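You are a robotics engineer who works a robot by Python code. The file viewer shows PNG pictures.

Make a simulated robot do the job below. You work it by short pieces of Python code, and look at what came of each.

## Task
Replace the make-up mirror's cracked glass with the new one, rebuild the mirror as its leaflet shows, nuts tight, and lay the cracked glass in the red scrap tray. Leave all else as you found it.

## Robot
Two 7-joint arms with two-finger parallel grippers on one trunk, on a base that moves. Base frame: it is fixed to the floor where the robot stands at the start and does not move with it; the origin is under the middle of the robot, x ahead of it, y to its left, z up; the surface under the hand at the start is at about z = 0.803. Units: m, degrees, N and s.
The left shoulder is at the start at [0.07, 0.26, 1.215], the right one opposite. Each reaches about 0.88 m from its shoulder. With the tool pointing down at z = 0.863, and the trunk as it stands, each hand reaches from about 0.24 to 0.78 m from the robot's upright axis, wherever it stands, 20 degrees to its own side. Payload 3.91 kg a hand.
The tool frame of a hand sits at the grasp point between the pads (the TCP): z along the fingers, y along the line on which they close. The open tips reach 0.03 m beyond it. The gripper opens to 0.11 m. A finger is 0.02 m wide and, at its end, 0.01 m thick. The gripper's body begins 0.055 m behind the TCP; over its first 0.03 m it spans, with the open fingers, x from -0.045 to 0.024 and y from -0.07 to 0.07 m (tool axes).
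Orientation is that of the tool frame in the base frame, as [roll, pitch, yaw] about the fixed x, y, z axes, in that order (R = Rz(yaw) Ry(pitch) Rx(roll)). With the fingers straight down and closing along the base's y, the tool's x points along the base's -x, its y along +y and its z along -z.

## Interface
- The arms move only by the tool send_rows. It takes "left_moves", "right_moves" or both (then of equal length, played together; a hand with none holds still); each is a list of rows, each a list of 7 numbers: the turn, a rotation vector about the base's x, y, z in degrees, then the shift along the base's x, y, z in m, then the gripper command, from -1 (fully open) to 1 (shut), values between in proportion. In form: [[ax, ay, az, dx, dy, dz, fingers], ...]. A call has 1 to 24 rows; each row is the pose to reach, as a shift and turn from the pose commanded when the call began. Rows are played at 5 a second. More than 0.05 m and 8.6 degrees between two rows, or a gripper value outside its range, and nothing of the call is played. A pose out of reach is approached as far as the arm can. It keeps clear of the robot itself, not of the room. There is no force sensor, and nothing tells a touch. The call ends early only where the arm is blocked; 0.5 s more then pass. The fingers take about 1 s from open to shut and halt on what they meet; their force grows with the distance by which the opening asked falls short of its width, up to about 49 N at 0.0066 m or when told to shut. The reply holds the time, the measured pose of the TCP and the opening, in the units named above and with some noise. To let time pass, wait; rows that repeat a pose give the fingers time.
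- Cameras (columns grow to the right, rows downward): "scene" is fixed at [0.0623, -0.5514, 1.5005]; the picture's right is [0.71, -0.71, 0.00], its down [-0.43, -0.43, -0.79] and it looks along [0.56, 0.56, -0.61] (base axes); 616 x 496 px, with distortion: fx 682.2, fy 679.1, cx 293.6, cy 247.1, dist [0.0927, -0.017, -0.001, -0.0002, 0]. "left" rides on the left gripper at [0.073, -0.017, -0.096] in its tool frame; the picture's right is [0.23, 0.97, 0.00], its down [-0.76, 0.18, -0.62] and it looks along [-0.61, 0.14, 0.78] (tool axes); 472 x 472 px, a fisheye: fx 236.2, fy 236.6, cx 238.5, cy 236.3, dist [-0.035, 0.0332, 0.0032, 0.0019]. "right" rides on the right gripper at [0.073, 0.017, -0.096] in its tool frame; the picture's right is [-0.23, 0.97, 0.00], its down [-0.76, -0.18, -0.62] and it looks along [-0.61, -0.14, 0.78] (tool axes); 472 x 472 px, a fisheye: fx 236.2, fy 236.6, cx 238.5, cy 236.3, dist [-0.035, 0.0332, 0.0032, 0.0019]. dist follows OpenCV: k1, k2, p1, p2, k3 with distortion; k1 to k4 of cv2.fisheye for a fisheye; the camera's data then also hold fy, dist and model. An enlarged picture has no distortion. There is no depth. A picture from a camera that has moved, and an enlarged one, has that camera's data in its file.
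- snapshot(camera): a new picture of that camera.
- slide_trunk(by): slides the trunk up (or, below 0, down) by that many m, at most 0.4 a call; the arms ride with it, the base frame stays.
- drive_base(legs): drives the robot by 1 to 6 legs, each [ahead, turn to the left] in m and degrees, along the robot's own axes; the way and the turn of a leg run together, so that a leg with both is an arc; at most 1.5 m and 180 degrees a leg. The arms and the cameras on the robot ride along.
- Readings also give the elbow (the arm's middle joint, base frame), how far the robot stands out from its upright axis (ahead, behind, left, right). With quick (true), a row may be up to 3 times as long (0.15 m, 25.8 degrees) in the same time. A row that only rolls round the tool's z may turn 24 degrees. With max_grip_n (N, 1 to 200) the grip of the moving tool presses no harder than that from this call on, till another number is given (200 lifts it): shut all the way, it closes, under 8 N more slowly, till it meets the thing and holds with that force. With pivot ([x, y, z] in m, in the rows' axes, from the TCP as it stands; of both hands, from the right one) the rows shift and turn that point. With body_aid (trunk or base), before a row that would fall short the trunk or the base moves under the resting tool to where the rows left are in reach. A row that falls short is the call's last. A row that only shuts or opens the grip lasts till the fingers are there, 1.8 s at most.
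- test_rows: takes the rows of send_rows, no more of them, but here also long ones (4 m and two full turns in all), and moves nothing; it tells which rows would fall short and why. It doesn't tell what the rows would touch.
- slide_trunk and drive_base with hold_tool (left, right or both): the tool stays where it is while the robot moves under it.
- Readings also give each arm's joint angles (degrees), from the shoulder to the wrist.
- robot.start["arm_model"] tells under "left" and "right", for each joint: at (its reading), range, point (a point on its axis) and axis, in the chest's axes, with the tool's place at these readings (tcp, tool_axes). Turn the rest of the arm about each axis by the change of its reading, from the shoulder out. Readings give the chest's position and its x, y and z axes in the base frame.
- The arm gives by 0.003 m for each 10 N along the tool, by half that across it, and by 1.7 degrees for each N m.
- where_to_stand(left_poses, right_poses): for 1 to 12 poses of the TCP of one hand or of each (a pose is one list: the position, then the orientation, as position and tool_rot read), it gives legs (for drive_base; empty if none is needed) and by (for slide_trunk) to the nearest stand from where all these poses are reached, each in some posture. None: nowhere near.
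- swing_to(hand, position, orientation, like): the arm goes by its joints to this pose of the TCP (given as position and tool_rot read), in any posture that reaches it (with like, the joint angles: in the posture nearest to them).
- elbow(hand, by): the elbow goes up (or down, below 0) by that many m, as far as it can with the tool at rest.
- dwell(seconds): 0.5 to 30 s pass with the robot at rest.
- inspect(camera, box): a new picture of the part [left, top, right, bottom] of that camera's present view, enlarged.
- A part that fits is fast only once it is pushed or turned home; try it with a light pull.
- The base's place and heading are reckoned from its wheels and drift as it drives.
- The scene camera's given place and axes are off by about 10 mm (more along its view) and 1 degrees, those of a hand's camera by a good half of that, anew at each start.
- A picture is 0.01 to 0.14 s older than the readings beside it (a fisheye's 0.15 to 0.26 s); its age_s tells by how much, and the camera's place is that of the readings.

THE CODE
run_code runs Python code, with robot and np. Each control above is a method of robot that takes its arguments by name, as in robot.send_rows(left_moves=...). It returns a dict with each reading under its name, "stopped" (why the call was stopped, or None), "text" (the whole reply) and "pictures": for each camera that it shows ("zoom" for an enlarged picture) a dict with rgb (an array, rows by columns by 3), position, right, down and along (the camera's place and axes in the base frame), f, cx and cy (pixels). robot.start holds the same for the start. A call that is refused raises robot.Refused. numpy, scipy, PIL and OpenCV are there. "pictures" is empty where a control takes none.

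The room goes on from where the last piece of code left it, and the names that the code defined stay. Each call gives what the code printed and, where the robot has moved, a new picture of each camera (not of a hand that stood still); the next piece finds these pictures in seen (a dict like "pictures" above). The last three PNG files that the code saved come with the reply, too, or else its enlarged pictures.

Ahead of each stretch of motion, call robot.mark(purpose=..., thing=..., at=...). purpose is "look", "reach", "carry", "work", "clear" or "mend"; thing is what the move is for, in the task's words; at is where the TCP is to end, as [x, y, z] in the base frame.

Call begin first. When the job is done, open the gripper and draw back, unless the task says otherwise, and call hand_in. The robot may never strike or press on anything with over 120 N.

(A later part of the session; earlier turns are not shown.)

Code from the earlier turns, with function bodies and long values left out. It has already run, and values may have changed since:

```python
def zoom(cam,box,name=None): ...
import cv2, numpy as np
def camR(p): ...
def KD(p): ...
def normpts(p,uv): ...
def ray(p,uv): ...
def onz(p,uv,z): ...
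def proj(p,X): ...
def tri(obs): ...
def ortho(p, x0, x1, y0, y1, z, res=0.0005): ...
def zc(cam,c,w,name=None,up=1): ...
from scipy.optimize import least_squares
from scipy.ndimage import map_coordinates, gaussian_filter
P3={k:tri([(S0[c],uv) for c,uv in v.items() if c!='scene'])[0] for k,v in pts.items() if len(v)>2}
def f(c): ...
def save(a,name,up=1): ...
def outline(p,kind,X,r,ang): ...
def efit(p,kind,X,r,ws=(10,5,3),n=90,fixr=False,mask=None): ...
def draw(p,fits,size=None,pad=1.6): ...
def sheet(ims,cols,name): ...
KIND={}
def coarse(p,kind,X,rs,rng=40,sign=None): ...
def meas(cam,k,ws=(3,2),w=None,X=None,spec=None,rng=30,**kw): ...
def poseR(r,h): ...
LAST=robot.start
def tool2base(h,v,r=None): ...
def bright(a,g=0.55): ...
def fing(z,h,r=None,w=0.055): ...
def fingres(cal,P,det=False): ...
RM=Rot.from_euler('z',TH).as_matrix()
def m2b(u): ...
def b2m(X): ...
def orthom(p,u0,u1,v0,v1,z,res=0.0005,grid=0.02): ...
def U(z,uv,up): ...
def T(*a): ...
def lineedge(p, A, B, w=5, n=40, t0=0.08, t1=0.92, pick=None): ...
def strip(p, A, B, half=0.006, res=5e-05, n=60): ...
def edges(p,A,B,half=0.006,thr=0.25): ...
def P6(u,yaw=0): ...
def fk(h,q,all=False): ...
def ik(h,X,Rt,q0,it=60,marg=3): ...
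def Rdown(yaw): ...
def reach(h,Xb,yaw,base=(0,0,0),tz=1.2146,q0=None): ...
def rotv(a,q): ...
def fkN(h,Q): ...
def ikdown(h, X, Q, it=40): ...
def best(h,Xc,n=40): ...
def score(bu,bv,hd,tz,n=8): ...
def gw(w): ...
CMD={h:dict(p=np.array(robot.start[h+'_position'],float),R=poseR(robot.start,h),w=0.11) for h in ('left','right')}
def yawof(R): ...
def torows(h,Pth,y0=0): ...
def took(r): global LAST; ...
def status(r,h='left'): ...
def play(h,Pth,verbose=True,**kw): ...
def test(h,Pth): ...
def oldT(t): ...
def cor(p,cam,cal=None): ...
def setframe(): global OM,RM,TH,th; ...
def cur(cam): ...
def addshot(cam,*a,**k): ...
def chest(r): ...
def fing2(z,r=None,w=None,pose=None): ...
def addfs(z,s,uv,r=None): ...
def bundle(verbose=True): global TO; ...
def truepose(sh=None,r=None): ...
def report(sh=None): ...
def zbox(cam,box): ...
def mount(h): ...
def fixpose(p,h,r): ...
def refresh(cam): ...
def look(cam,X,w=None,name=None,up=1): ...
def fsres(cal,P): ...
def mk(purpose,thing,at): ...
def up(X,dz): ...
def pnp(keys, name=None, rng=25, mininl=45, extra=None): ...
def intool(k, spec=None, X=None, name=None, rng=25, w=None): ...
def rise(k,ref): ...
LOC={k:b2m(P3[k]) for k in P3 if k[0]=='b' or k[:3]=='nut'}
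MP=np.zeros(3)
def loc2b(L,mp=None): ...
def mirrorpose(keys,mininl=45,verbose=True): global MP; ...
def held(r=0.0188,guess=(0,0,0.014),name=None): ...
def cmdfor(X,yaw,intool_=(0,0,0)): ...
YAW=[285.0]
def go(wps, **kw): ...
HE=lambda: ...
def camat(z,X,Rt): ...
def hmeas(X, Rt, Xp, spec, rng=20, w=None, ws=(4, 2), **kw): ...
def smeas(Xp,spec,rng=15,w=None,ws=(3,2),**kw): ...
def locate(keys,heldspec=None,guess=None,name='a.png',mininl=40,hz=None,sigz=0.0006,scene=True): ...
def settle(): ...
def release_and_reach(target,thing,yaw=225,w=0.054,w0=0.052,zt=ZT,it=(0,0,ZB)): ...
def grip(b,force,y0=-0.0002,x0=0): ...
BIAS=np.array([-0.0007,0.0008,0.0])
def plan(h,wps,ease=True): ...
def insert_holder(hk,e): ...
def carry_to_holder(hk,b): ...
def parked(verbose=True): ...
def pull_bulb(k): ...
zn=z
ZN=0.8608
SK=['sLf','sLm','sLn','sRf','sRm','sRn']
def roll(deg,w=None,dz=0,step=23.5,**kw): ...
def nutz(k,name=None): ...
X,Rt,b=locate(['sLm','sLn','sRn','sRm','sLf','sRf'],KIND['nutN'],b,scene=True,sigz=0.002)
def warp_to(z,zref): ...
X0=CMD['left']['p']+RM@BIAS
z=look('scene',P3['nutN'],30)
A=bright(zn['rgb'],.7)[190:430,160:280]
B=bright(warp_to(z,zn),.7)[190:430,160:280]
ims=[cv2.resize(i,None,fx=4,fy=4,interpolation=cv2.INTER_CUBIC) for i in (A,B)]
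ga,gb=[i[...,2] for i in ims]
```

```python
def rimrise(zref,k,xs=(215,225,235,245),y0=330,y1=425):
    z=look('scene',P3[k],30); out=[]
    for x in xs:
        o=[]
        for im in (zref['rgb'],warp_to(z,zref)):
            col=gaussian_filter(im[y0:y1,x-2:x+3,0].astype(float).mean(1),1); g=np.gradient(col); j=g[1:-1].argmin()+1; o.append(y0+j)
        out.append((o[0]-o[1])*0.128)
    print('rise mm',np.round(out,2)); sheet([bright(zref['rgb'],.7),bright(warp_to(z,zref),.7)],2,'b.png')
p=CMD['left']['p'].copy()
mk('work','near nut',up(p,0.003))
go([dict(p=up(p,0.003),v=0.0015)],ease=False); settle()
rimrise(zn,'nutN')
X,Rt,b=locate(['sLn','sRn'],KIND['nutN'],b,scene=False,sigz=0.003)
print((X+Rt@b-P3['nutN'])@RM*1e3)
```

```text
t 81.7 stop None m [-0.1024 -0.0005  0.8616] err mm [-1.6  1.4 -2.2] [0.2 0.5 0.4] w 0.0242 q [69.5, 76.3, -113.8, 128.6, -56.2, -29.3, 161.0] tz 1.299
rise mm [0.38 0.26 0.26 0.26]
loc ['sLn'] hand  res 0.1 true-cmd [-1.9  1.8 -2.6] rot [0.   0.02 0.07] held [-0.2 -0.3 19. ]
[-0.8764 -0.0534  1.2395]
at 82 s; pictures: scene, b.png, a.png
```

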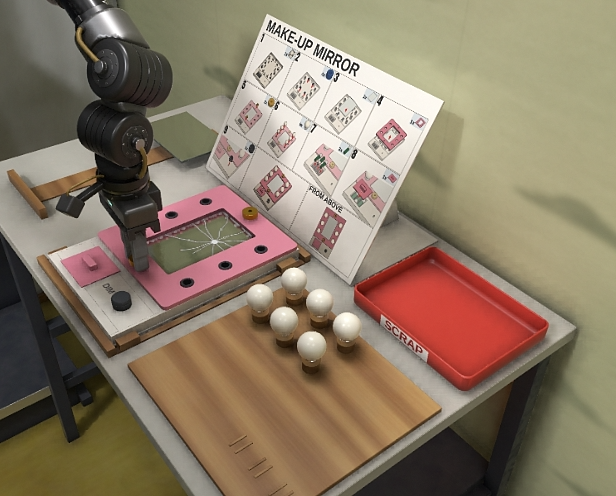

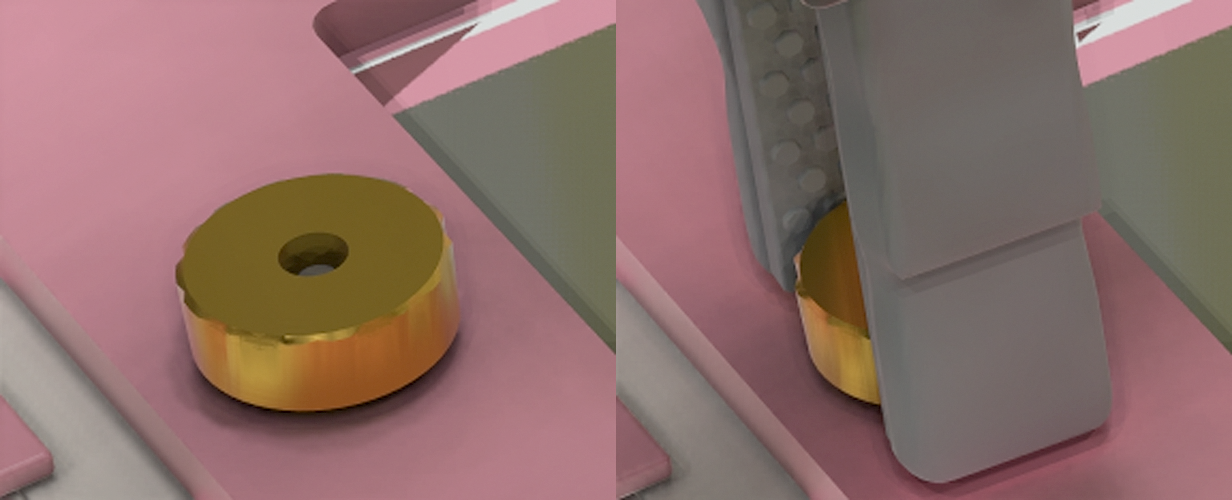

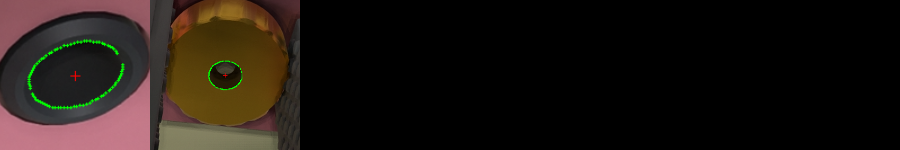

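```python
def mirrorpose(keys,mininl=60,verbose=True):
    global MP
    A=[];B=[];K=[]
    for k in keys:
        ft=smeas(P3[k],KIND[k],rng=12)
        if ft is None or ft['inl']<mininl or abs(ft['r']/KIND[k][1]-1)>0.04: continue
        A.append(LOC[k]);B.append(onz(ft['q'],ft['uv'],LOC[k][2]));K.append(k)
    A=np.array(A);B=np.array(B)
    o=least_squares(lambda m:np.r_[((loc2b(A,m)-B)[:,:2]/1e-4).ravel(),(m[2]-MP[2])/0.005],MP,x_scale=1e-3,loss='soft_l1')
    MP=o.x
    for k in LOC: P3[k]=loc2b(LOC[k])
    if verbose: print('mirror shift mm',(MP[:2]*1e3).round(2),'deg',np.degrees(MP[2]).round(3),'res',np.abs(o.fun[:-1]).max().round(1)/10,K)
print(MP[:2]*1e3,np.degrees(MP[2])); old=P3['nutN'].copy()
mirrorpose(SK+['nutF']); print((P3['nutN']-old)@RM*1e3)
z=look('left',P3['nutN'],30); save(bright(z['rgb'],.6),'b.png',1.5); print(z['f'])
```

```text
[ 0.4636 -0.0448] -0.02097091521277104
mirror shift mm [ 0.46 -0.24] deg 0.044 res 0.1 ['sLf', 'sLm', 'sRf', 'sRm', 'sRn', 'nutF']
[-0.0001 -0.3132  0.    ]
1760.8
at 82 s; pictures: b.png
```

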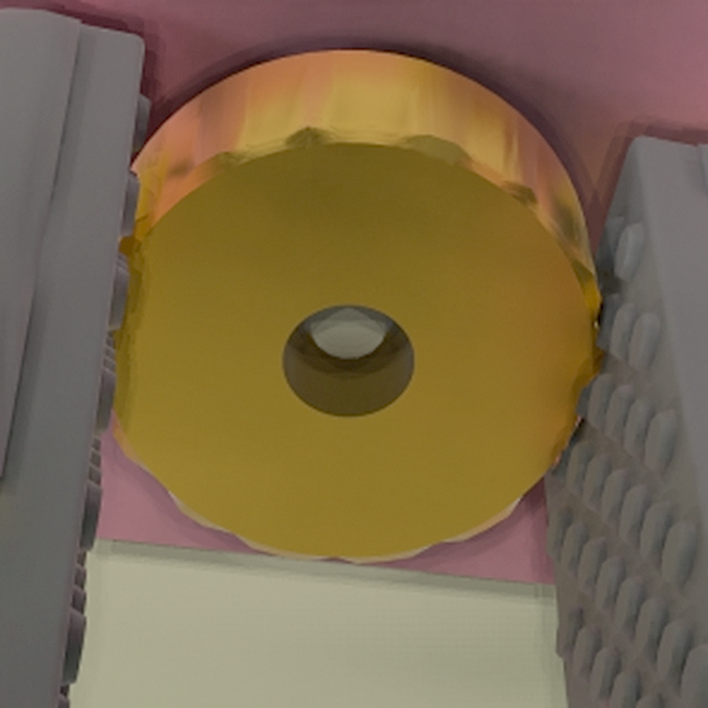

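```python
p=up(CMD['left']['p'],-0.0025)
mk('work','near nut',p)
play('left',np.array([[*p,0,0.038]]),verbose=False)
roll(-322); settle()
def nut_in_tool(k,zt=0.0195):
    X0=CMD['left']['p']+RM@BIAS; R0=CMD['left']['R']
    ft=hmeas(X0,R0,X0+R0@[0,0,zt],KIND[k],rng=30); t,M=HE(); d=M@ft['n']; b=t+d*(zt-t[2])/d[2]
    print('nut in tool',(b*1e3).round(2),ft['inl'],round(ft['r'],5)); return b
rimrise(zn,'nutN')
X,Rt,b=locate(['sLm','sLn','sRn','sRm','sLf','sRf'],KIND['nutN'],[0,0,0.0195],scene=True)
print((X+Rt@b-P3['nutN'])@RM*1e3); nut_in_tool('nutN')
```

```text
t 86.0 stop None m [-0.1005 -0.0014  0.862 ] err mm [0.1 0.2 0.7] [-0.1 -0.3 -0.2] w 0.0384 q [73.4, 75.9, -119.2, 128.6, -53.8, -30.0, -162.1] tz 1.3012
rise mm [0.51 0.38 0.38 0.38]
loc ['sLn', 'sRn', 'sRm'] hand scene res 0.8 true-cmd [-0.4  1.2  0.8] rot [-0.17 -0.12  0.62] held [-0.1  0.7 20.9]
[0.172  0.4406 0.1797]
nut in tool [ 0.82  0.52 19.5 ] 90 0.00335
at 86 s; pictures: scene, left, b.png, a.png
```

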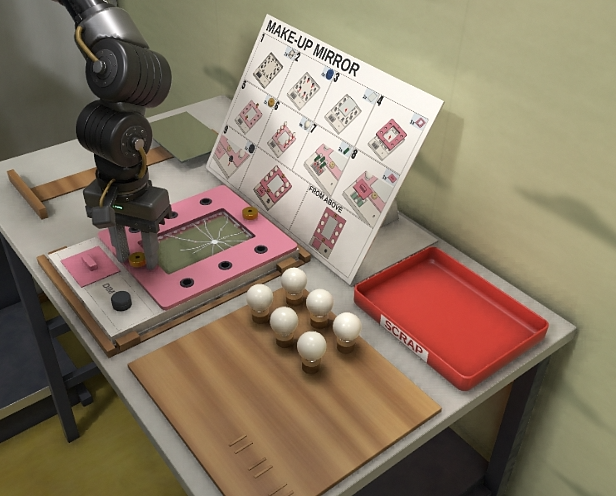

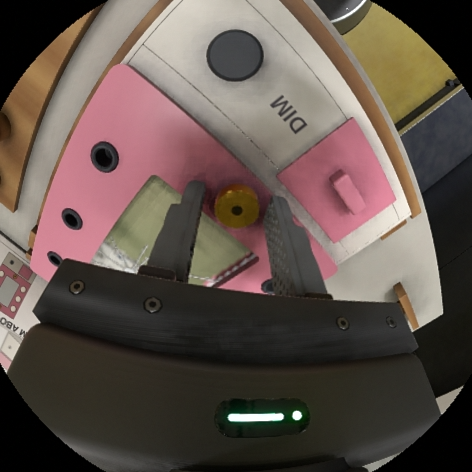

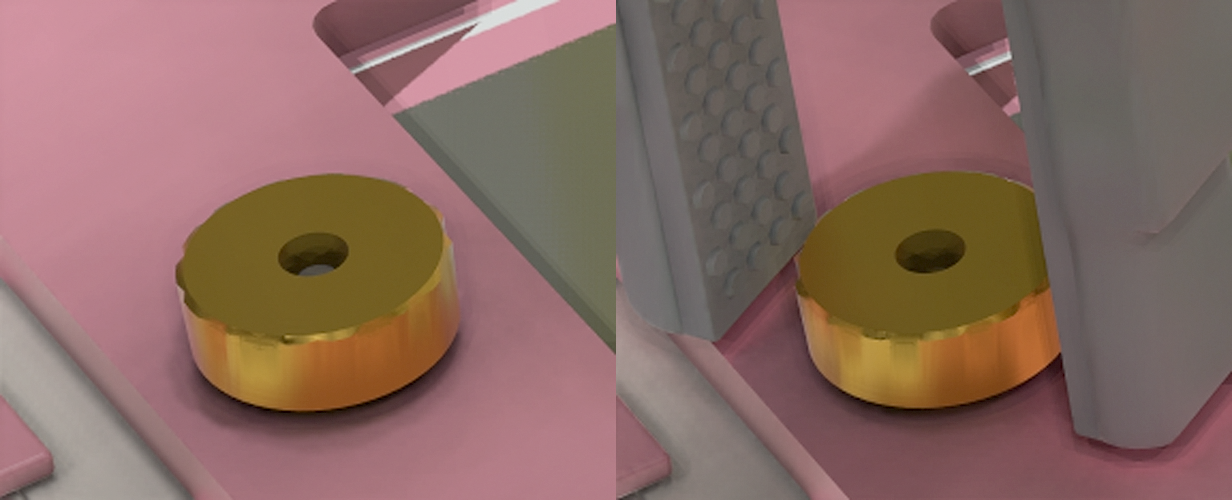

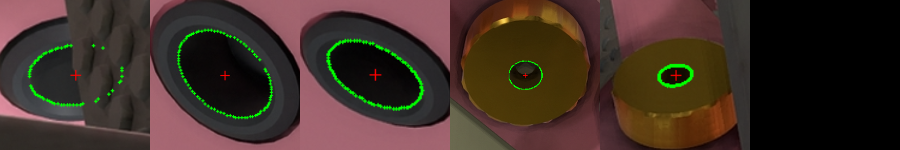

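```python
grip(b,32)
try:
    roll(322,dz=0.0022)
except robot.Refused as e:
    print('refused',e)
settle(); rimrise(zn,'nutN'); nut_in_tool('nutN',0.0205)
```

```text
t 87.3 stop None m [-0.1014 -0.0006  0.8617] err mm [-0.4  0.2  0.4] [ 0.  -0.3 -0.1] w 0.0247 q [73.4, 76.1, -119.1, 128.6, -54.0, -29.9, -162.1] tz 1.3013
t 90.8 stop None m [-0.1012 -0.0012  0.8634] err mm [-0.2 -0.4 -0.1] [-0.1  0.   0.2] w 0.0247 q [73.4, 77.0, -116.8, 129.9, -56.5, -29.1, 161.4] tz 1.2928
rise mm [1.28 1.28 1.28 1.41]
nut in tool [ 0.77 -0.17 20.5 ] 90 0.00338
at 91 s; pictures: scene, left, b.png
```

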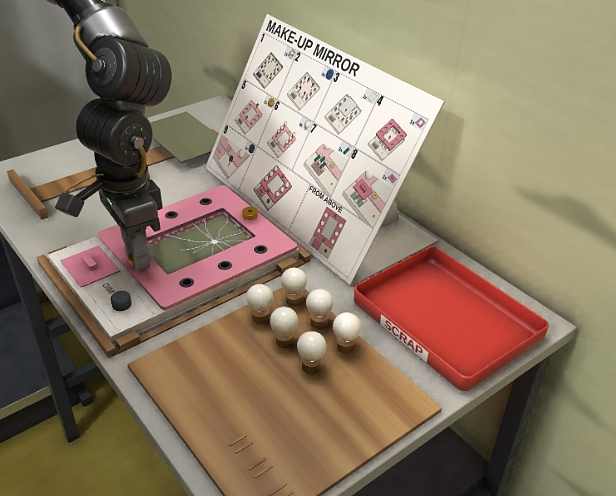

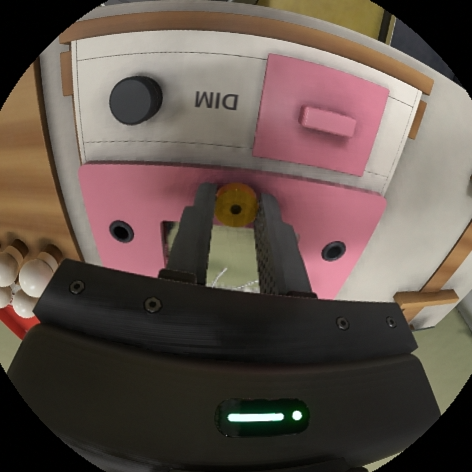

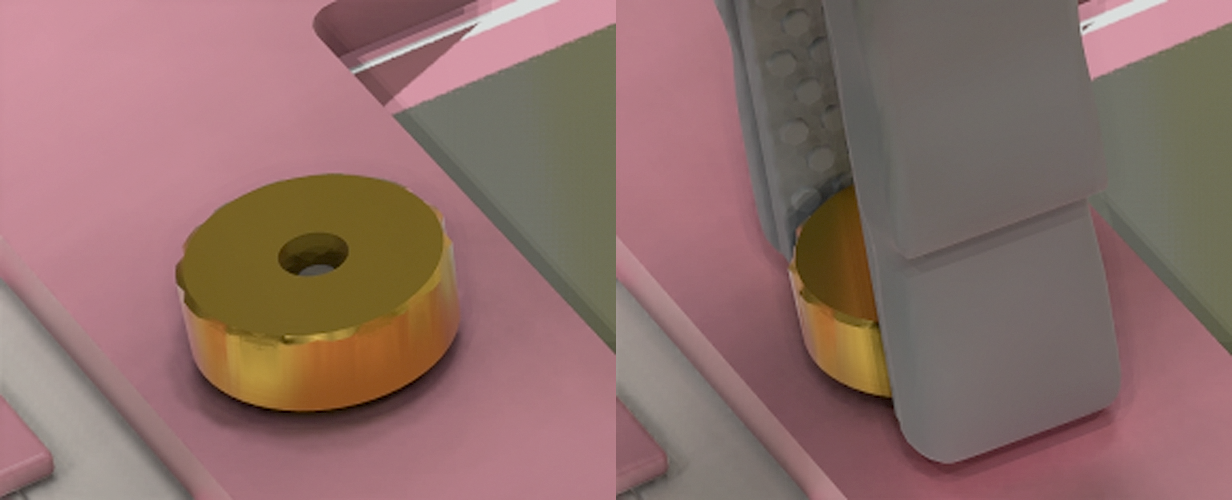

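```python
def rimrise(zref,k,xs=(215,225,235,245),y0=300,y1=425,show=True):
    z=look('scene',P3[k],30); out=[]
    for x in xs:
        o=[]
        for im in (zref['rgb'],warp_to(z,zref)):
            v=im[y0:y1,x-2:x+3].astype(float).mean(1); col=gaussian_filter(v[:,1]-v[:,2]+0.3*v[:,0],1); g=np.gradient(col); j=g[1:-1].argmin()+1; o.append(y0+j)
        out.append((o[0]-o[1])*0.128)
    print('rise mm',np.round(out,2))
    if show: sheet([bright(zref['rgb'],.7),bright(warp_to(z,zref),.7)],2,'b.png')
    return float(np.median(out))
def restroke(deg,dz,back_dz,force=32):
    p=up(CMD['left']['p'],back_dz)
    play('left',np.array([[*p,0,0.038]]),verbose=False)
    roll(-deg,verbose=False)
    play('left',np.array([[*p,0,0.0]]),verbose=False,max_grip_n=force)
    roll(deg,dz=dz); settle()
h0=rimrise(zn,'nutN'); TOT=547
for i in range(2):
    restroke(322,0.0024,-0.0015); TOT+=322
    h=rimrise(zn,'nutN'); print(TOT,h-h0)
    if h-h0>1.5 or h-h0<0.5: break
    h0=h
```

```text
rise mm [1.28 1.28 1.28 1.41]
t 100.0 stop None m [-0.1013  0.      0.8637] err mm [-0.2  0.8 -0.7] [-0.1  0.1  0.1] w 0.0252 q [72.6, 76.9, -115.9, 129.7, -56.8, -29.0, 161.3] tz 1.2952
rise mm [2.05 2.05 2.18 2.18]
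869 0.8320000000000001
t 109.8 stop None m [-0.1011  0.      0.8632] err mm [-0.   0.8 -2.1] [ 0.1 -0.   0.1] w 0.0245 q [75.0, 77.1, -117.9, 130.5, -57.2, -28.9, 162.1] tz 1.2896
rise mm [2.94 2.94 3.07 3.07]
1191 0.8959999999999999
at 110 s; pictures: scene, b.png
```

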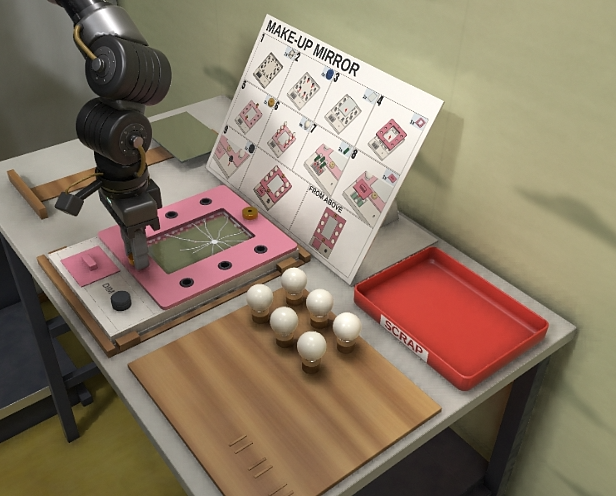

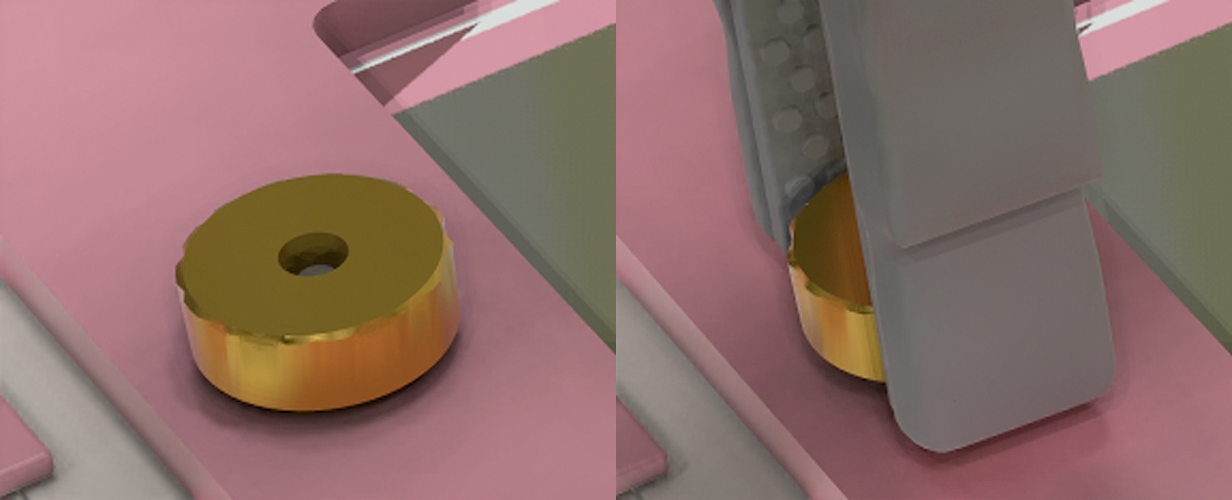

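```python
h0=h
for i in range(3):
    restroke(322,0.0024,-0.0015); TOT+=322
    h=rimrise(zn,'nutN'); print(TOT,h-h0)
    if h-h0>1.4 or h-h0<0.5: break
    h0=h
nut_in_tool('nutN',0.0205)
```

```text
t 119.2 stop None m [-0.1016  0.0001  0.8662] err mm [-0.5  0.9 -0. ] [-0.1  0.1  0. ] w 0.0244 q [70.8, 77.5, -112.9, 130.3, -58.2, -29.0, 161.5] tz 1.2941
rise mm [5.25 5.38 5.38 5.5 ]
1513 2.3680000000000003
nut in tool [-0.25 -0.09 20.5 ] 90 0.0034
at 119 s; pictures: scene, b.png
```

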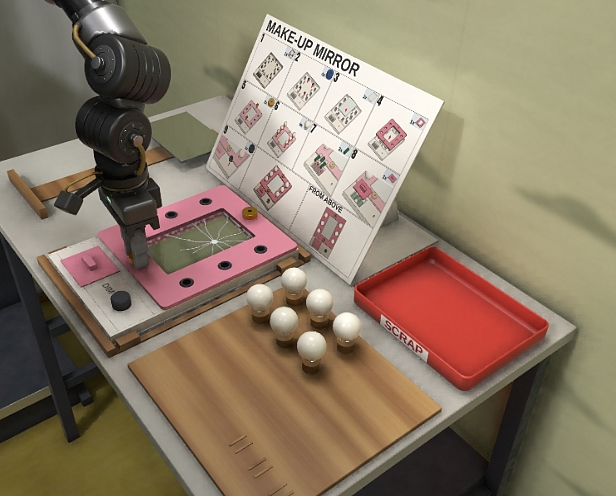

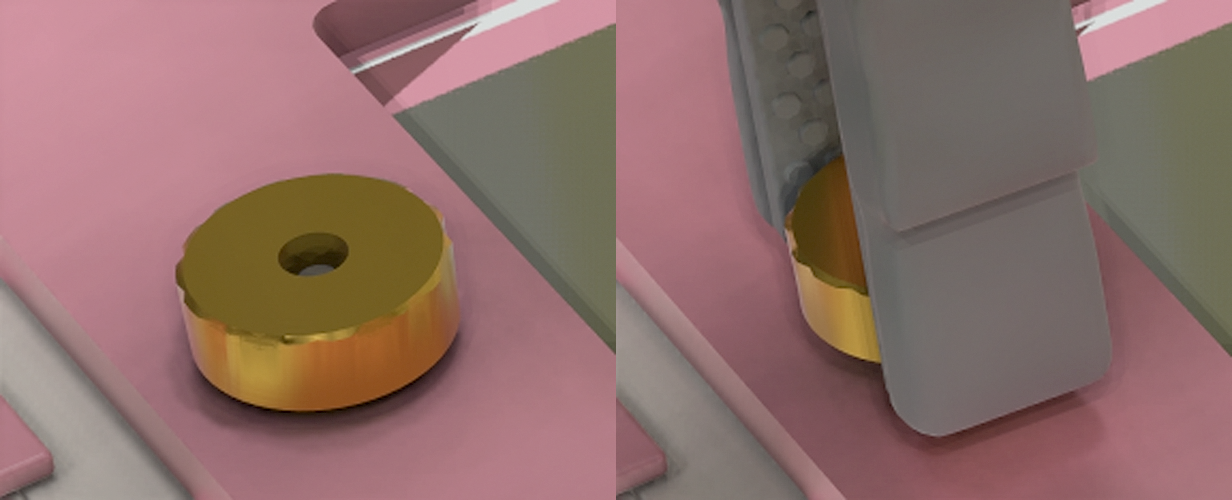

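```python
import re, types
YSTEP=[18.0]
def plan(h,wps,ease=True):
    c=CMD[h]; K=[np.r_[c['p'],0,c['w']]]; V=[];B=[0]
    for w in wps:
        K.append(np.r_[w.get('p',K[-1][:3]),w.get('dyaw',K[-1][3]),w.get('w',K[-1][4])]); V.append(w.get('v',0.045)); B.append(w.get('b',0))
    B[-1]=0; D=[K[0]];DV=[]
    def seg(a,b,v,n=30):
        for t in np.linspace(0,1,n+1)[1:]: D.append(a+(b-a)*t); DV.append(v)
    cur_=K[0]
    for i in range(1,len(K)):
        if B[i]>0:
            l0=np.linalg.norm((K[i]-K[i-1])[:3]); l1=np.linalg.norm((K[i+1]-K[i])[:3])
            a=K[i]+(K[i-1]-K[i])*min(.5,B[i]/max(l0,1e-9)); b=K[i]+(K[i+1]-K[i])*min(.5,B[i]/max(l1,1e-9))
            seg(cur_,a,V[i-1])
            for t in np.linspace(0,1,21)[1:]: D.append((1-t)**2*a+2*t*(1-t)*K[i]+t*t*b); DV.append(V[i-1]*(1-t)+V[i]*t)
            cur_=b
        else: seg(cur_,K[i],V[i-1]); cur_=K[i]
    D=np.array(D); d=np.diff(D,axis=0)
    dt=np.max([np.linalg.norm(d[:,:3],axis=1)/np.array(DV),np.abs(d[:,3])/YSTEP[0],np.abs(d[:,4])/0.022],0)+1e-9
    s=np.r_[0,np.cumsum(dt)]; L=s[-1]
    if ease and L>1.2:
        n=int(np.ceil(L-1.05))+3; st=np.ones(n); st[0]=0.65; st[-2]=0.37; st[-1]=0.03
    else: st=np.ones(max(1,int(np.ceil(L-1e-4))))
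    tt=np.cumsum(st)/st.sum()*L
    return np.array([np.interp(tt,s,D[:,j]) for j in range(5)]).T
def go2(wps,**kw):
    try: return go(wps,**kw)
    except robot.Refused as e:
        print('refused:',e); YSTEP[0]=8.3; return go(wps,**kw)
print(YAW)
PARK={'nutN':[-0.095,-0.19],'nutF':[-0.095,-0.26]}
p=CMD['left']['p'].copy(); hov=cmdfor(m2b([*PARK['nutN'],0.8411+0.005]),225)
mk('carry','near nut',up(hov,-0.005))
go2([dict(p=up(p,0.008),v=0.006),dict(p=up(p,0.028),v=0.02,b=0.01),dict(p=[hov[0],hov[1],p[2]+0.028],yaw=225,b=0.015),dict(p=hov,v=0.018)]); settle()
parked()
X,Rt,b=locate(['ph1','ph2','ph4','sRn','sRm'],KIND['nutN'],[0,0,0.0196],scene=True)
print('nut top',b2m(X+Rt@b))
z=look('scene',X+Rt@b,40); save(bright(z['rgb'],.7),'b.png',1.5)
z=look('scene',up(P3['nutN'],-0.007),25); save(bright(z['rgb'],.7),'c.png',1.5); zst=z
```

```text
[np.float64(355.0)]
refused: row 4 steps farther than a row can; nothing moved
t 123.8 stop None m [-0.0947 -0.1896  0.8465] err mm [-0.2  1.3  0.4] [ 0.1 -0.1  0.1] w 0.0244 q [75.2, 42.1, -113.1, 121.0, -66.3, -26.0, 62.0] tz 1.2917
h1 [-0.2  0.4 26.3] 73 | h2 [-0.5  0.8 26.3] 81 | h3 [ 0.8  0.7 26.3] 84 | h4 [-0.3  0.3 26.3] 65 | h5 [ 0.5  0.3 26.3] 71 | h6 [ 0.2  0.  26.3] 79 | loc ['ph1', 'ph2', 'sRn'] hand scene res 0.8 true-cmd [-0.2  1.   0.5] rot [-0.1  -0.03  0.01] held [ 0.1 -0.2 19.8]
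nut top [-0.0945 -0.1896  0.8268]
at 124 s; pictures: scene, left, a.png, b.png, c.png
```

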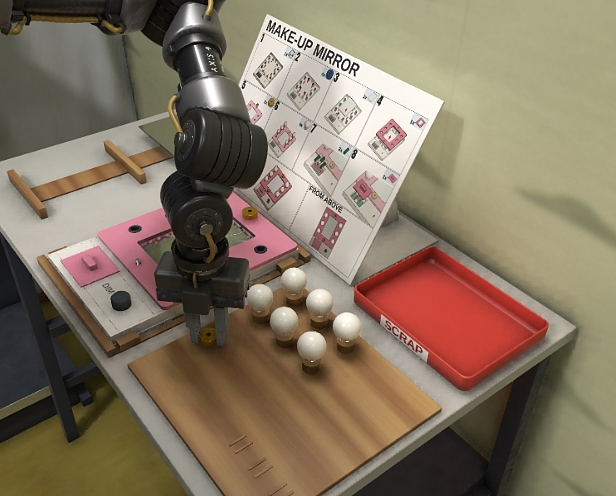

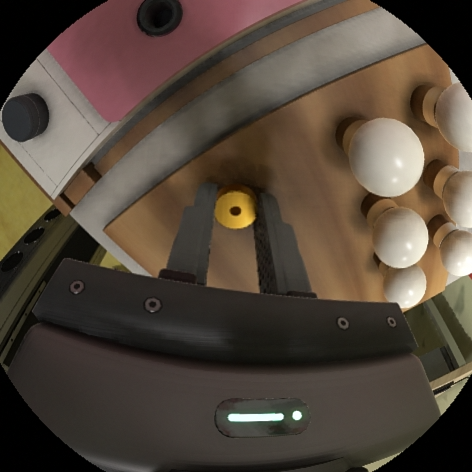

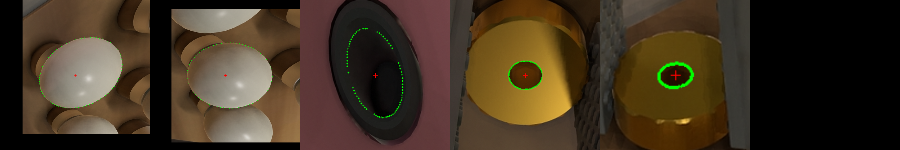

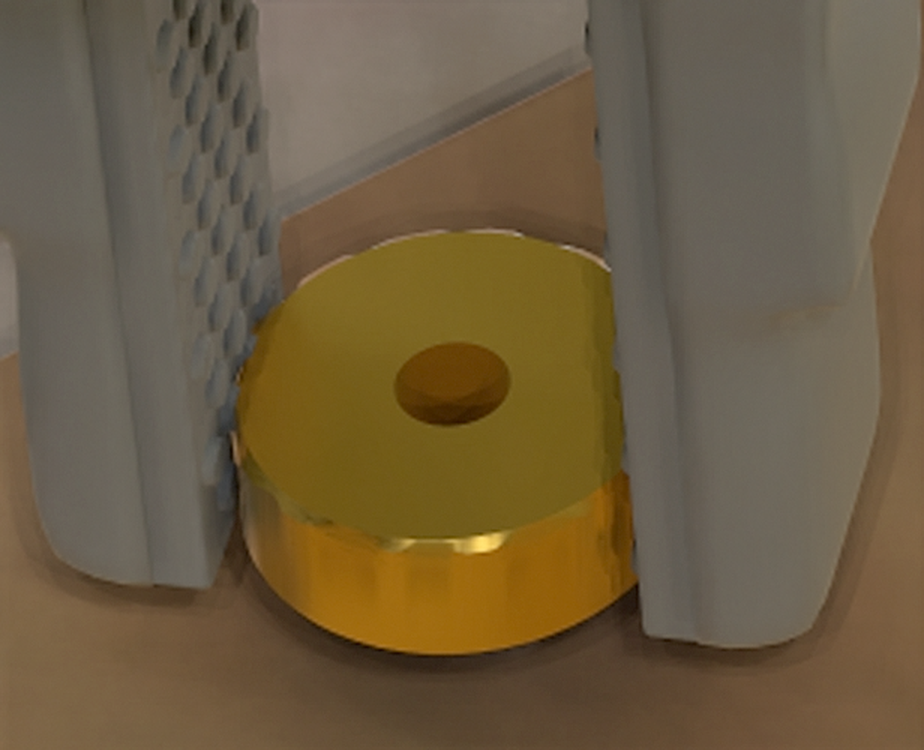

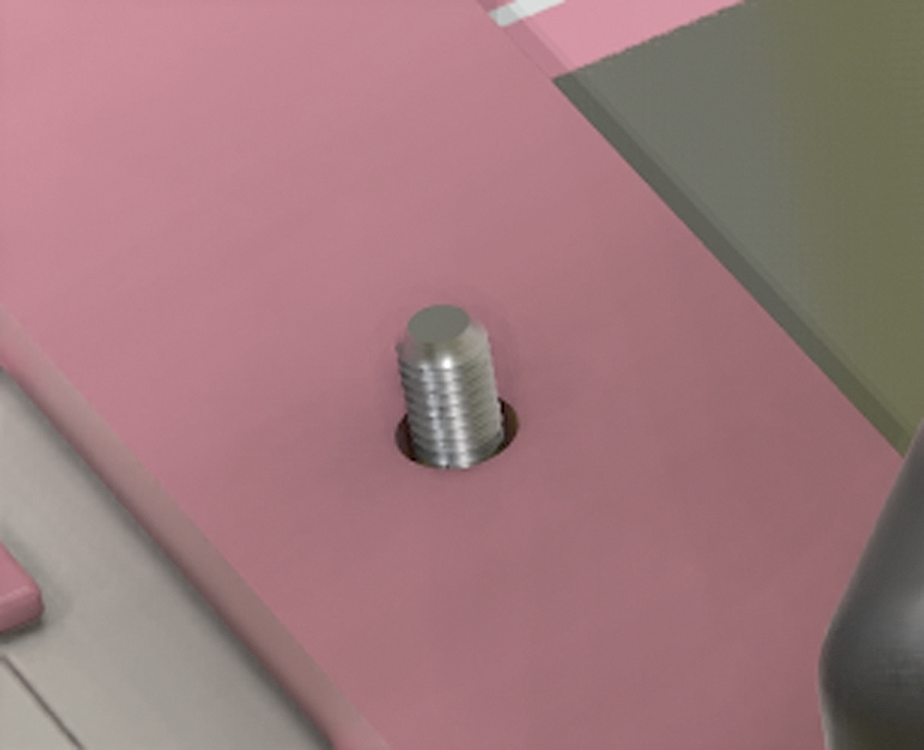

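```python
def zh(X,Rt,Xp,w=79):
    base=camat(cur('left'),X,Rt); c=np.clip(proj(base,Xp),w/2,472-w/2)
    z=robot.inspect(camera='left',box=[int(round(a)) for a in (c[0]-w/2,c[1]-w/2,c[0]+w/2,c[1]+w/2)])['pictures']['zoom']; return camat(z,X,Rt)
def zs_(Xp,w=None): return cor(look('scene',Xp,w),'scene')
def mark_pts(q,Xs,g=0.7):
    im=bright(q['rgb'],g).copy()
    for X in np.atleast_2d(Xs):
        u=proj(q,X); cv2.drawMarker(im,tuple(int(round(a)) for a in u),(0,255,0),cv2.MARKER_CROSS,9,1)
    return im
Xc=m2b([-0.2,-0.152,0.8095])
q1=zh(X,Rt,Xc,60); q2=zs_(Xc,50)
sheet([mark_pts(q1,Xc),mark_pts(q2,Xc)],2,'a.png')
for zz in (0.807,0.809,0.811):
    print(zz,edges(q1,[-0.19,-0.152,zz],[-0.175,-0.152,zz]),edges(q2,[-0.195,-0.152,zz],[-0.175,-0.152,zz]))
```

```text
0.807 [(-156.0, 3.7), (-155.4, 3.5), (-154.9, 2.0), (-154.0, 2.3), (-153.7, 4.6), (-148.35, 1.3)] [(-154.05, 8.3)]
0.809 [(-155.55, 3.8), (-155.05, 3.6), (-154.5, 2.2), (-153.65, 2.3), (-153.3, 4.9)] [(-155.85, 8.1)]
0.811 [(-155.15, 3.9), (-154.65, 3.6), (-154.1, 2.3), (-152.95, 5.0)] [(-157.65, 8.1)]
at 124 s; pictures: a.png
```

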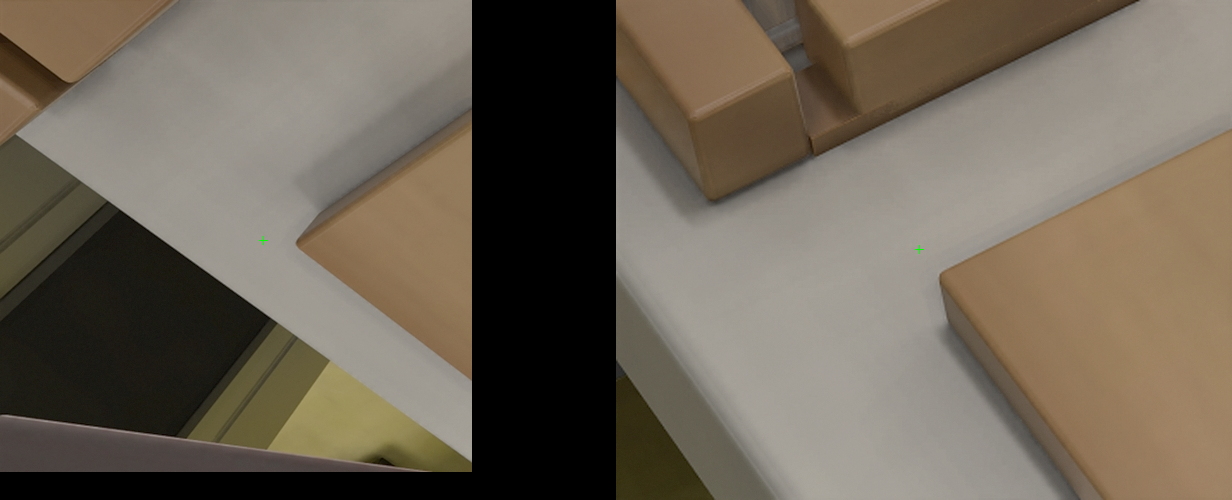

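```python
YSTEP[0]=8.3
p=up(CMD['left']['p'],-0.0062)
mk('carry','near nut',p); go([dict(p=p,v=0.0035)],ease=False)
mk('clear','near nut',p); play('left',np.array([[*p,0,0.040]]),verbose=False)
mirrorpose(SK+['nutF'])
zf=look('scene',P3['nutF'],30)
g=cmdfor([*P3['nutF'][:2],ZN],152)
mk('reach','far nut',g)
go([dict(p=[p[0],p[1],0.885],v=0.025,b=0.015),dict(p=m2b([-0.05,-0.08,0.895]),yaw=200,b=0.04),dict(p=[g[0],g[1],0.89],yaw=156,w=0.042,b=0.015),dict(p=g,yaw=152,v=0.018)]); settle()
X,Rt,_=locate(['nutF']+SK); b=Rt.T@(P3['nutF']-X); print('nut in tool',b*1e3)
ft=smeas(m2b([*PARK['nutN'],0.8207]),KIND['nutN'],rng=25); print('parked nut',b2m(onz(ft['q'],ft['uv'],0.8207)),ft['inl'])
print(LAST['text'])
```

```text
t 124.6 stop None m [-0.0945 -0.1895  0.8398] err mm [-0.   1.3 -0.1] [0.  0.  0.1] w 0.0244 q [74.4, 42.0, -113.1, 120.1, -65.6, -26.5, 61.1] tz 1.2917
mirror shift mm [0.32 0.18] deg -0.095 res 0.02 ['sLn', 'sRf', 'nutF']
t 128.3 stop None m [ 0.1034 -0.0012  0.8607] err mm [ 0.6 -0.4 -0.1] [-0.2  0.2 -0.2] w 0.0409 q [84.3, 66.1, -118.1, 89.2, -56.6, -1.7, -63.8] tz 1.289
loc ['nutF', 'sRf', 'sRm']   res 0.4 true-cmd [-1.   1.1  0.3] rot [-0.01  0.01  0.21] held None
nut in tool [ 0.3774  0.1406 20.143 ]
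parked nut [-0.0948 -0.1903  0.8207] 90
time_s: 128.3
left_position: [0.6795, 0.1376, 0.8607]
left_tool_rot: [179.7, 0.0, -36.6]
left_gripper_width: 0.0409
left_joint angles: [84.3, 66.1, -118.1, 89.2, -56.6, -1.7, -63.8]
left_elbow: [0.5695, 0.3, 1.2548]
right_position: [0.0103, -0.5041, 1.0134]
right_tool_rot: [-179.9, 0.1, 100.4]
right_gripper_width: 0.1099
right_joint angles: [116.3, 63.1, -129.0, 142.0, -71.6, -4.6, -155.8]
right_elbow: [-0.1818, -0.612, 1.3569]
left joints allow a turn about the tool's z of: [110.0, -240.0]
trunk travel left (down, up): [-0.804, 0.136]
robot x, y, heading: [0.0031, 0.0004, -39.4]
stands out: [0.534, 0.284, 0.667, 0.66]
chest position: [0.0012, -0.0012, 1.289]
chest axes: [[0.7692, -0.639, -0.0002], [0.639, 0.7692, 0.0], [0.0001, -0.0001, 1.0]]
at 128 s; pictures: scene, left, a.png
```

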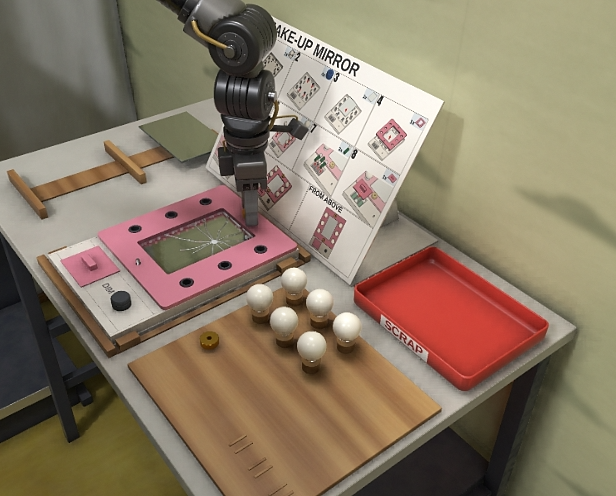

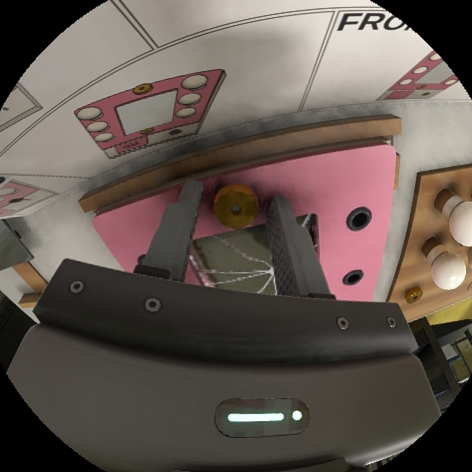

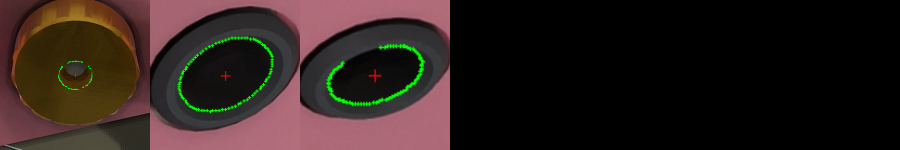

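```python
def nutrise(k,h):
    ft=smeas(up(P3[k],h),('c',0.0033,[(0.0033,1),(0.0130,0)]),rng=14)
    t=((P3[k]-ft['o'])[:2]@ft['d'][:2])/(ft['d'][:2]@ft['d'][:2]); d=(ft['o']+t*ft['d']-P3[k])@RM*1e3; print('scene nut',d.round(2),ft['inl'],round(ft['r'],5))
    save(bright(look('scene',P3[k],30)['rgb'],0.7),'b.png',1.3)
    return d[2],ft['inl']
mk('work','far nut',CMD['left']['p'])
grip(b,32)
roll(225,dz=0.0006); settle(); TOT=225
h,n=nutrise('nutF',0.0006)
restroke(322,0.0009,0); TOT+=322
h,n=nutrise('nutF',0.0015); nut_in_tool('nutF',0.0200)
```

```text
t 129.8 stop None m [ 0.1032 -0.0017  0.8605] err mm [ 0.2 -0.4 -0.3] [-0.2  0.1 -0.1] w 0.025 q [84.2, 66.0, -118.1, 89.2, -56.6, -1.7, -63.5] tz 1.289
t 132.4 stop None m [ 0.1025 -0.0003  0.8624] err mm [-0.3  1.1  1. ] [0.1 0.  0. ] w 0.025 q [65.3, 67.5, -89.3, 86.9, -67.3, -8.1, 156.2] tz 1.293
scene nut [ 0.04 -0.02  0.29] 90 0.00333
t 141.3 stop None m [ 0.1024 -0.0021  0.8624] err mm [-0.7 -0.7  0.1] [ 0.2 -0.1  0. ] w 0.0244 q [64.2, 67.6, -86.7, 87.0, -68.9, -8.6, 155.9] tz 1.2911
scene nut [ 0.07 -0.04  1.23] 90 0.00331
nut in tool [ 0.77 -0.2  20.  ] 90 0.00337
at 141 s; pictures: scene, left, b.png
```

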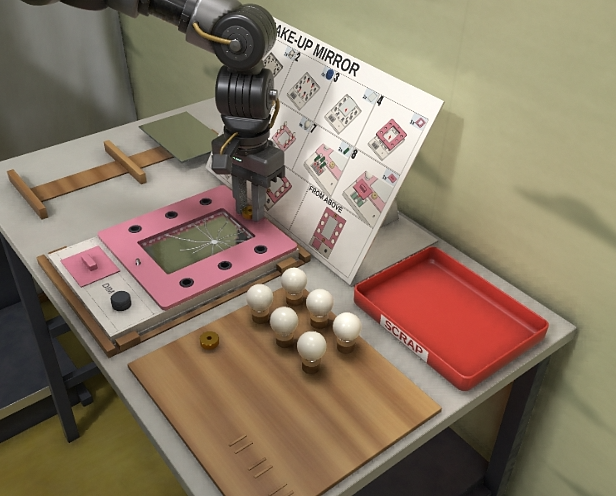

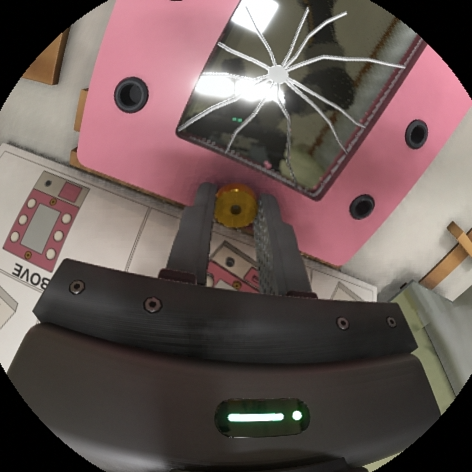

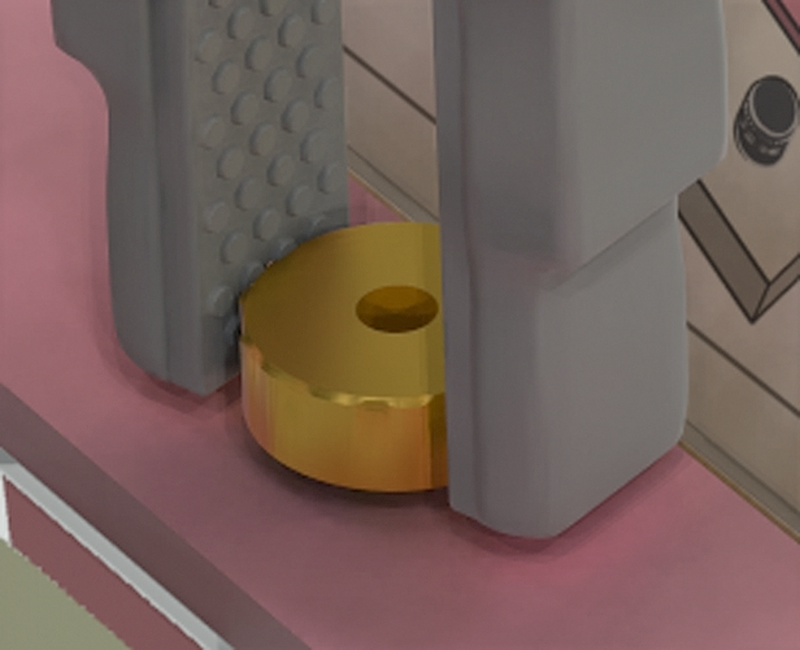

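```python
h0=h
for i in range(3):
    restroke(322,0.0009 if i==0 else 0.0024,-0.0015 if i==2 else 0); TOT+=322
    h,n=nutrise('nutF',(h0+1.5)*1e-3); print(TOT,h-h0)
    if h-h0>1.4 or h-h0<0.5 or n<60: break
    h0=h
nut_in_tool('nutF',0.0200)
```

```text
t 150.2 stop None m [ 0.1022 -0.0021  0.8629] err mm [-0.9 -0.6 -0.3] [-0.  -0.   0.2] w 0.0248 q [62.1, 67.4, -84.4, 86.6, -68.9, -9.2, 155.4] tz 1.2959
scene nut [ 0.15 -0.1   2.24] 90 0.0033
869 1.0026178359627824
t 159.0 stop None m [ 0.1033 -0.0012  0.8643] err mm [ 0.4  0.1 -1.3] [-0.   0.1  0.1] w 0.0247 q [63.4, 67.5, -86.2, 86.6, -68.5, -8.5, 155.6] tz 1.2959
scene nut [ 0.11 -0.07  3.34] 90 0.00332
1191 1.1075673370377626
t 168.6 stop None m [ 0.1035 -0.0018  0.8661] err mm [ 0.5 -0.5 -0.4] [-0.1 -0.2 -0.1] w 0.0247 q [64.5, 68.0, -86.5, 87.7, -69.1, -8.6, 155.9] tz 1.2905
scene nut [ 0.7  -0.46  6.35] 90 0.00334
1513 3.010472533008679
nut in tool [ 0.39 -0.13 20.  ] 90 0.00339
at 169 s; pictures: scene, left, b.png
```

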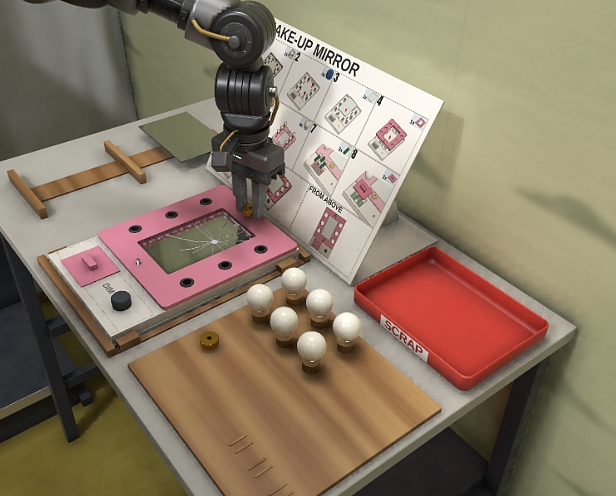

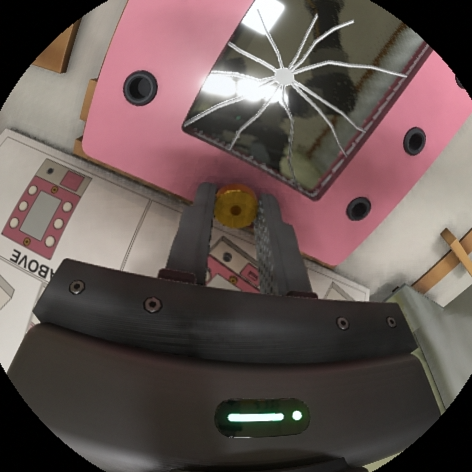

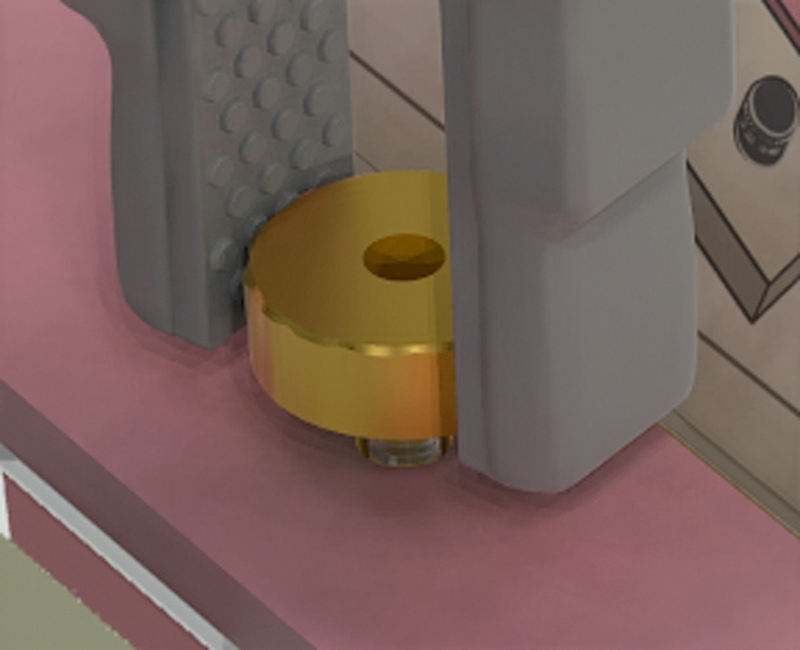

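```python
p=CMD['left']['p'].copy(); zt=p[2]-0.0003-(0.841+0.0063); print('nut top in tool',zt)
dn=cmdfor(m2b([*PARK['nutF'],0.8207+zt-0.0003]),270)
mk('carry','far nut',dn)
go([dict(p=up(p,0.008),v=0.006),dict(p=up(p,0.035),v=0.02,b=0.012),dict(p=m2b([-0.085,-0.12,0.9]),yaw=305,b=0.05),dict(p=[dn[0],dn[1],0.885],yaw=272,b=0.015),dict(p=up(dn,0.008),yaw=270,v=0.018),dict(p=dn,v=0.005)]); settle()
X,Rt,b=locate(['ph1','ph2','ph3'],KIND['nutF'],[0,0,zt],scene=True); print('nut top',b2m(X+Rt@b))
# frame geometry from the scene camera
mirrorpose(SK)
q=zs_(m2b([-0.08,-0.07,0.825]),102); save(bright(q['rgb'],.8),'b.png',1.5)
q=zs_(m2b([0.0,0.08,0.825]),102); save(bright(q['rgb'],.8),'c.png',1.5)
for nm,A,B in [('win L',[-0.03,0.05,0.829],[0.0,0.05,0.829]),('out L',[-0.03,0.11,0.829],[0.03,0.11,0.829])]: print(nm,edges(q,A,B,0.012,0.1))
```

```text
nut top in tool 0.01890000000000014
t 173.0 stop None m [-0.0949 -0.2604  0.8409] err mm [-0.5  0.5  1.6] [-0.1  0.1  0.1] w 0.0247 q [75.1, 31.2, -111.6, 112.0, -66.9, -22.5, 110.0] tz 1.2963
loc ['ph1', 'ph2'] hand scene res 0.3 true-cmd [ 0.2 -0.2  0.8] rot [ 0.05 -0.08 -0.1 ] held [ 0.5 -0.2 19.8]
nut top [-0.0943 -0.2604  0.8203]
mirror shift mm [0.56 0.17] deg 0.018 res 0.18 ['sLf', 'sLm', 'sLn', 'sRn']
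win L [(38.15, 10.8), (39.05, 6.6), (41.6, 5.0), (49.45, 2.8), (50.15, 16.0), (50.85, 2.8)]
out L [(110.0, 3.2)]
at 173 s; pictures: scene, left, a.png, b.png, c.png
```

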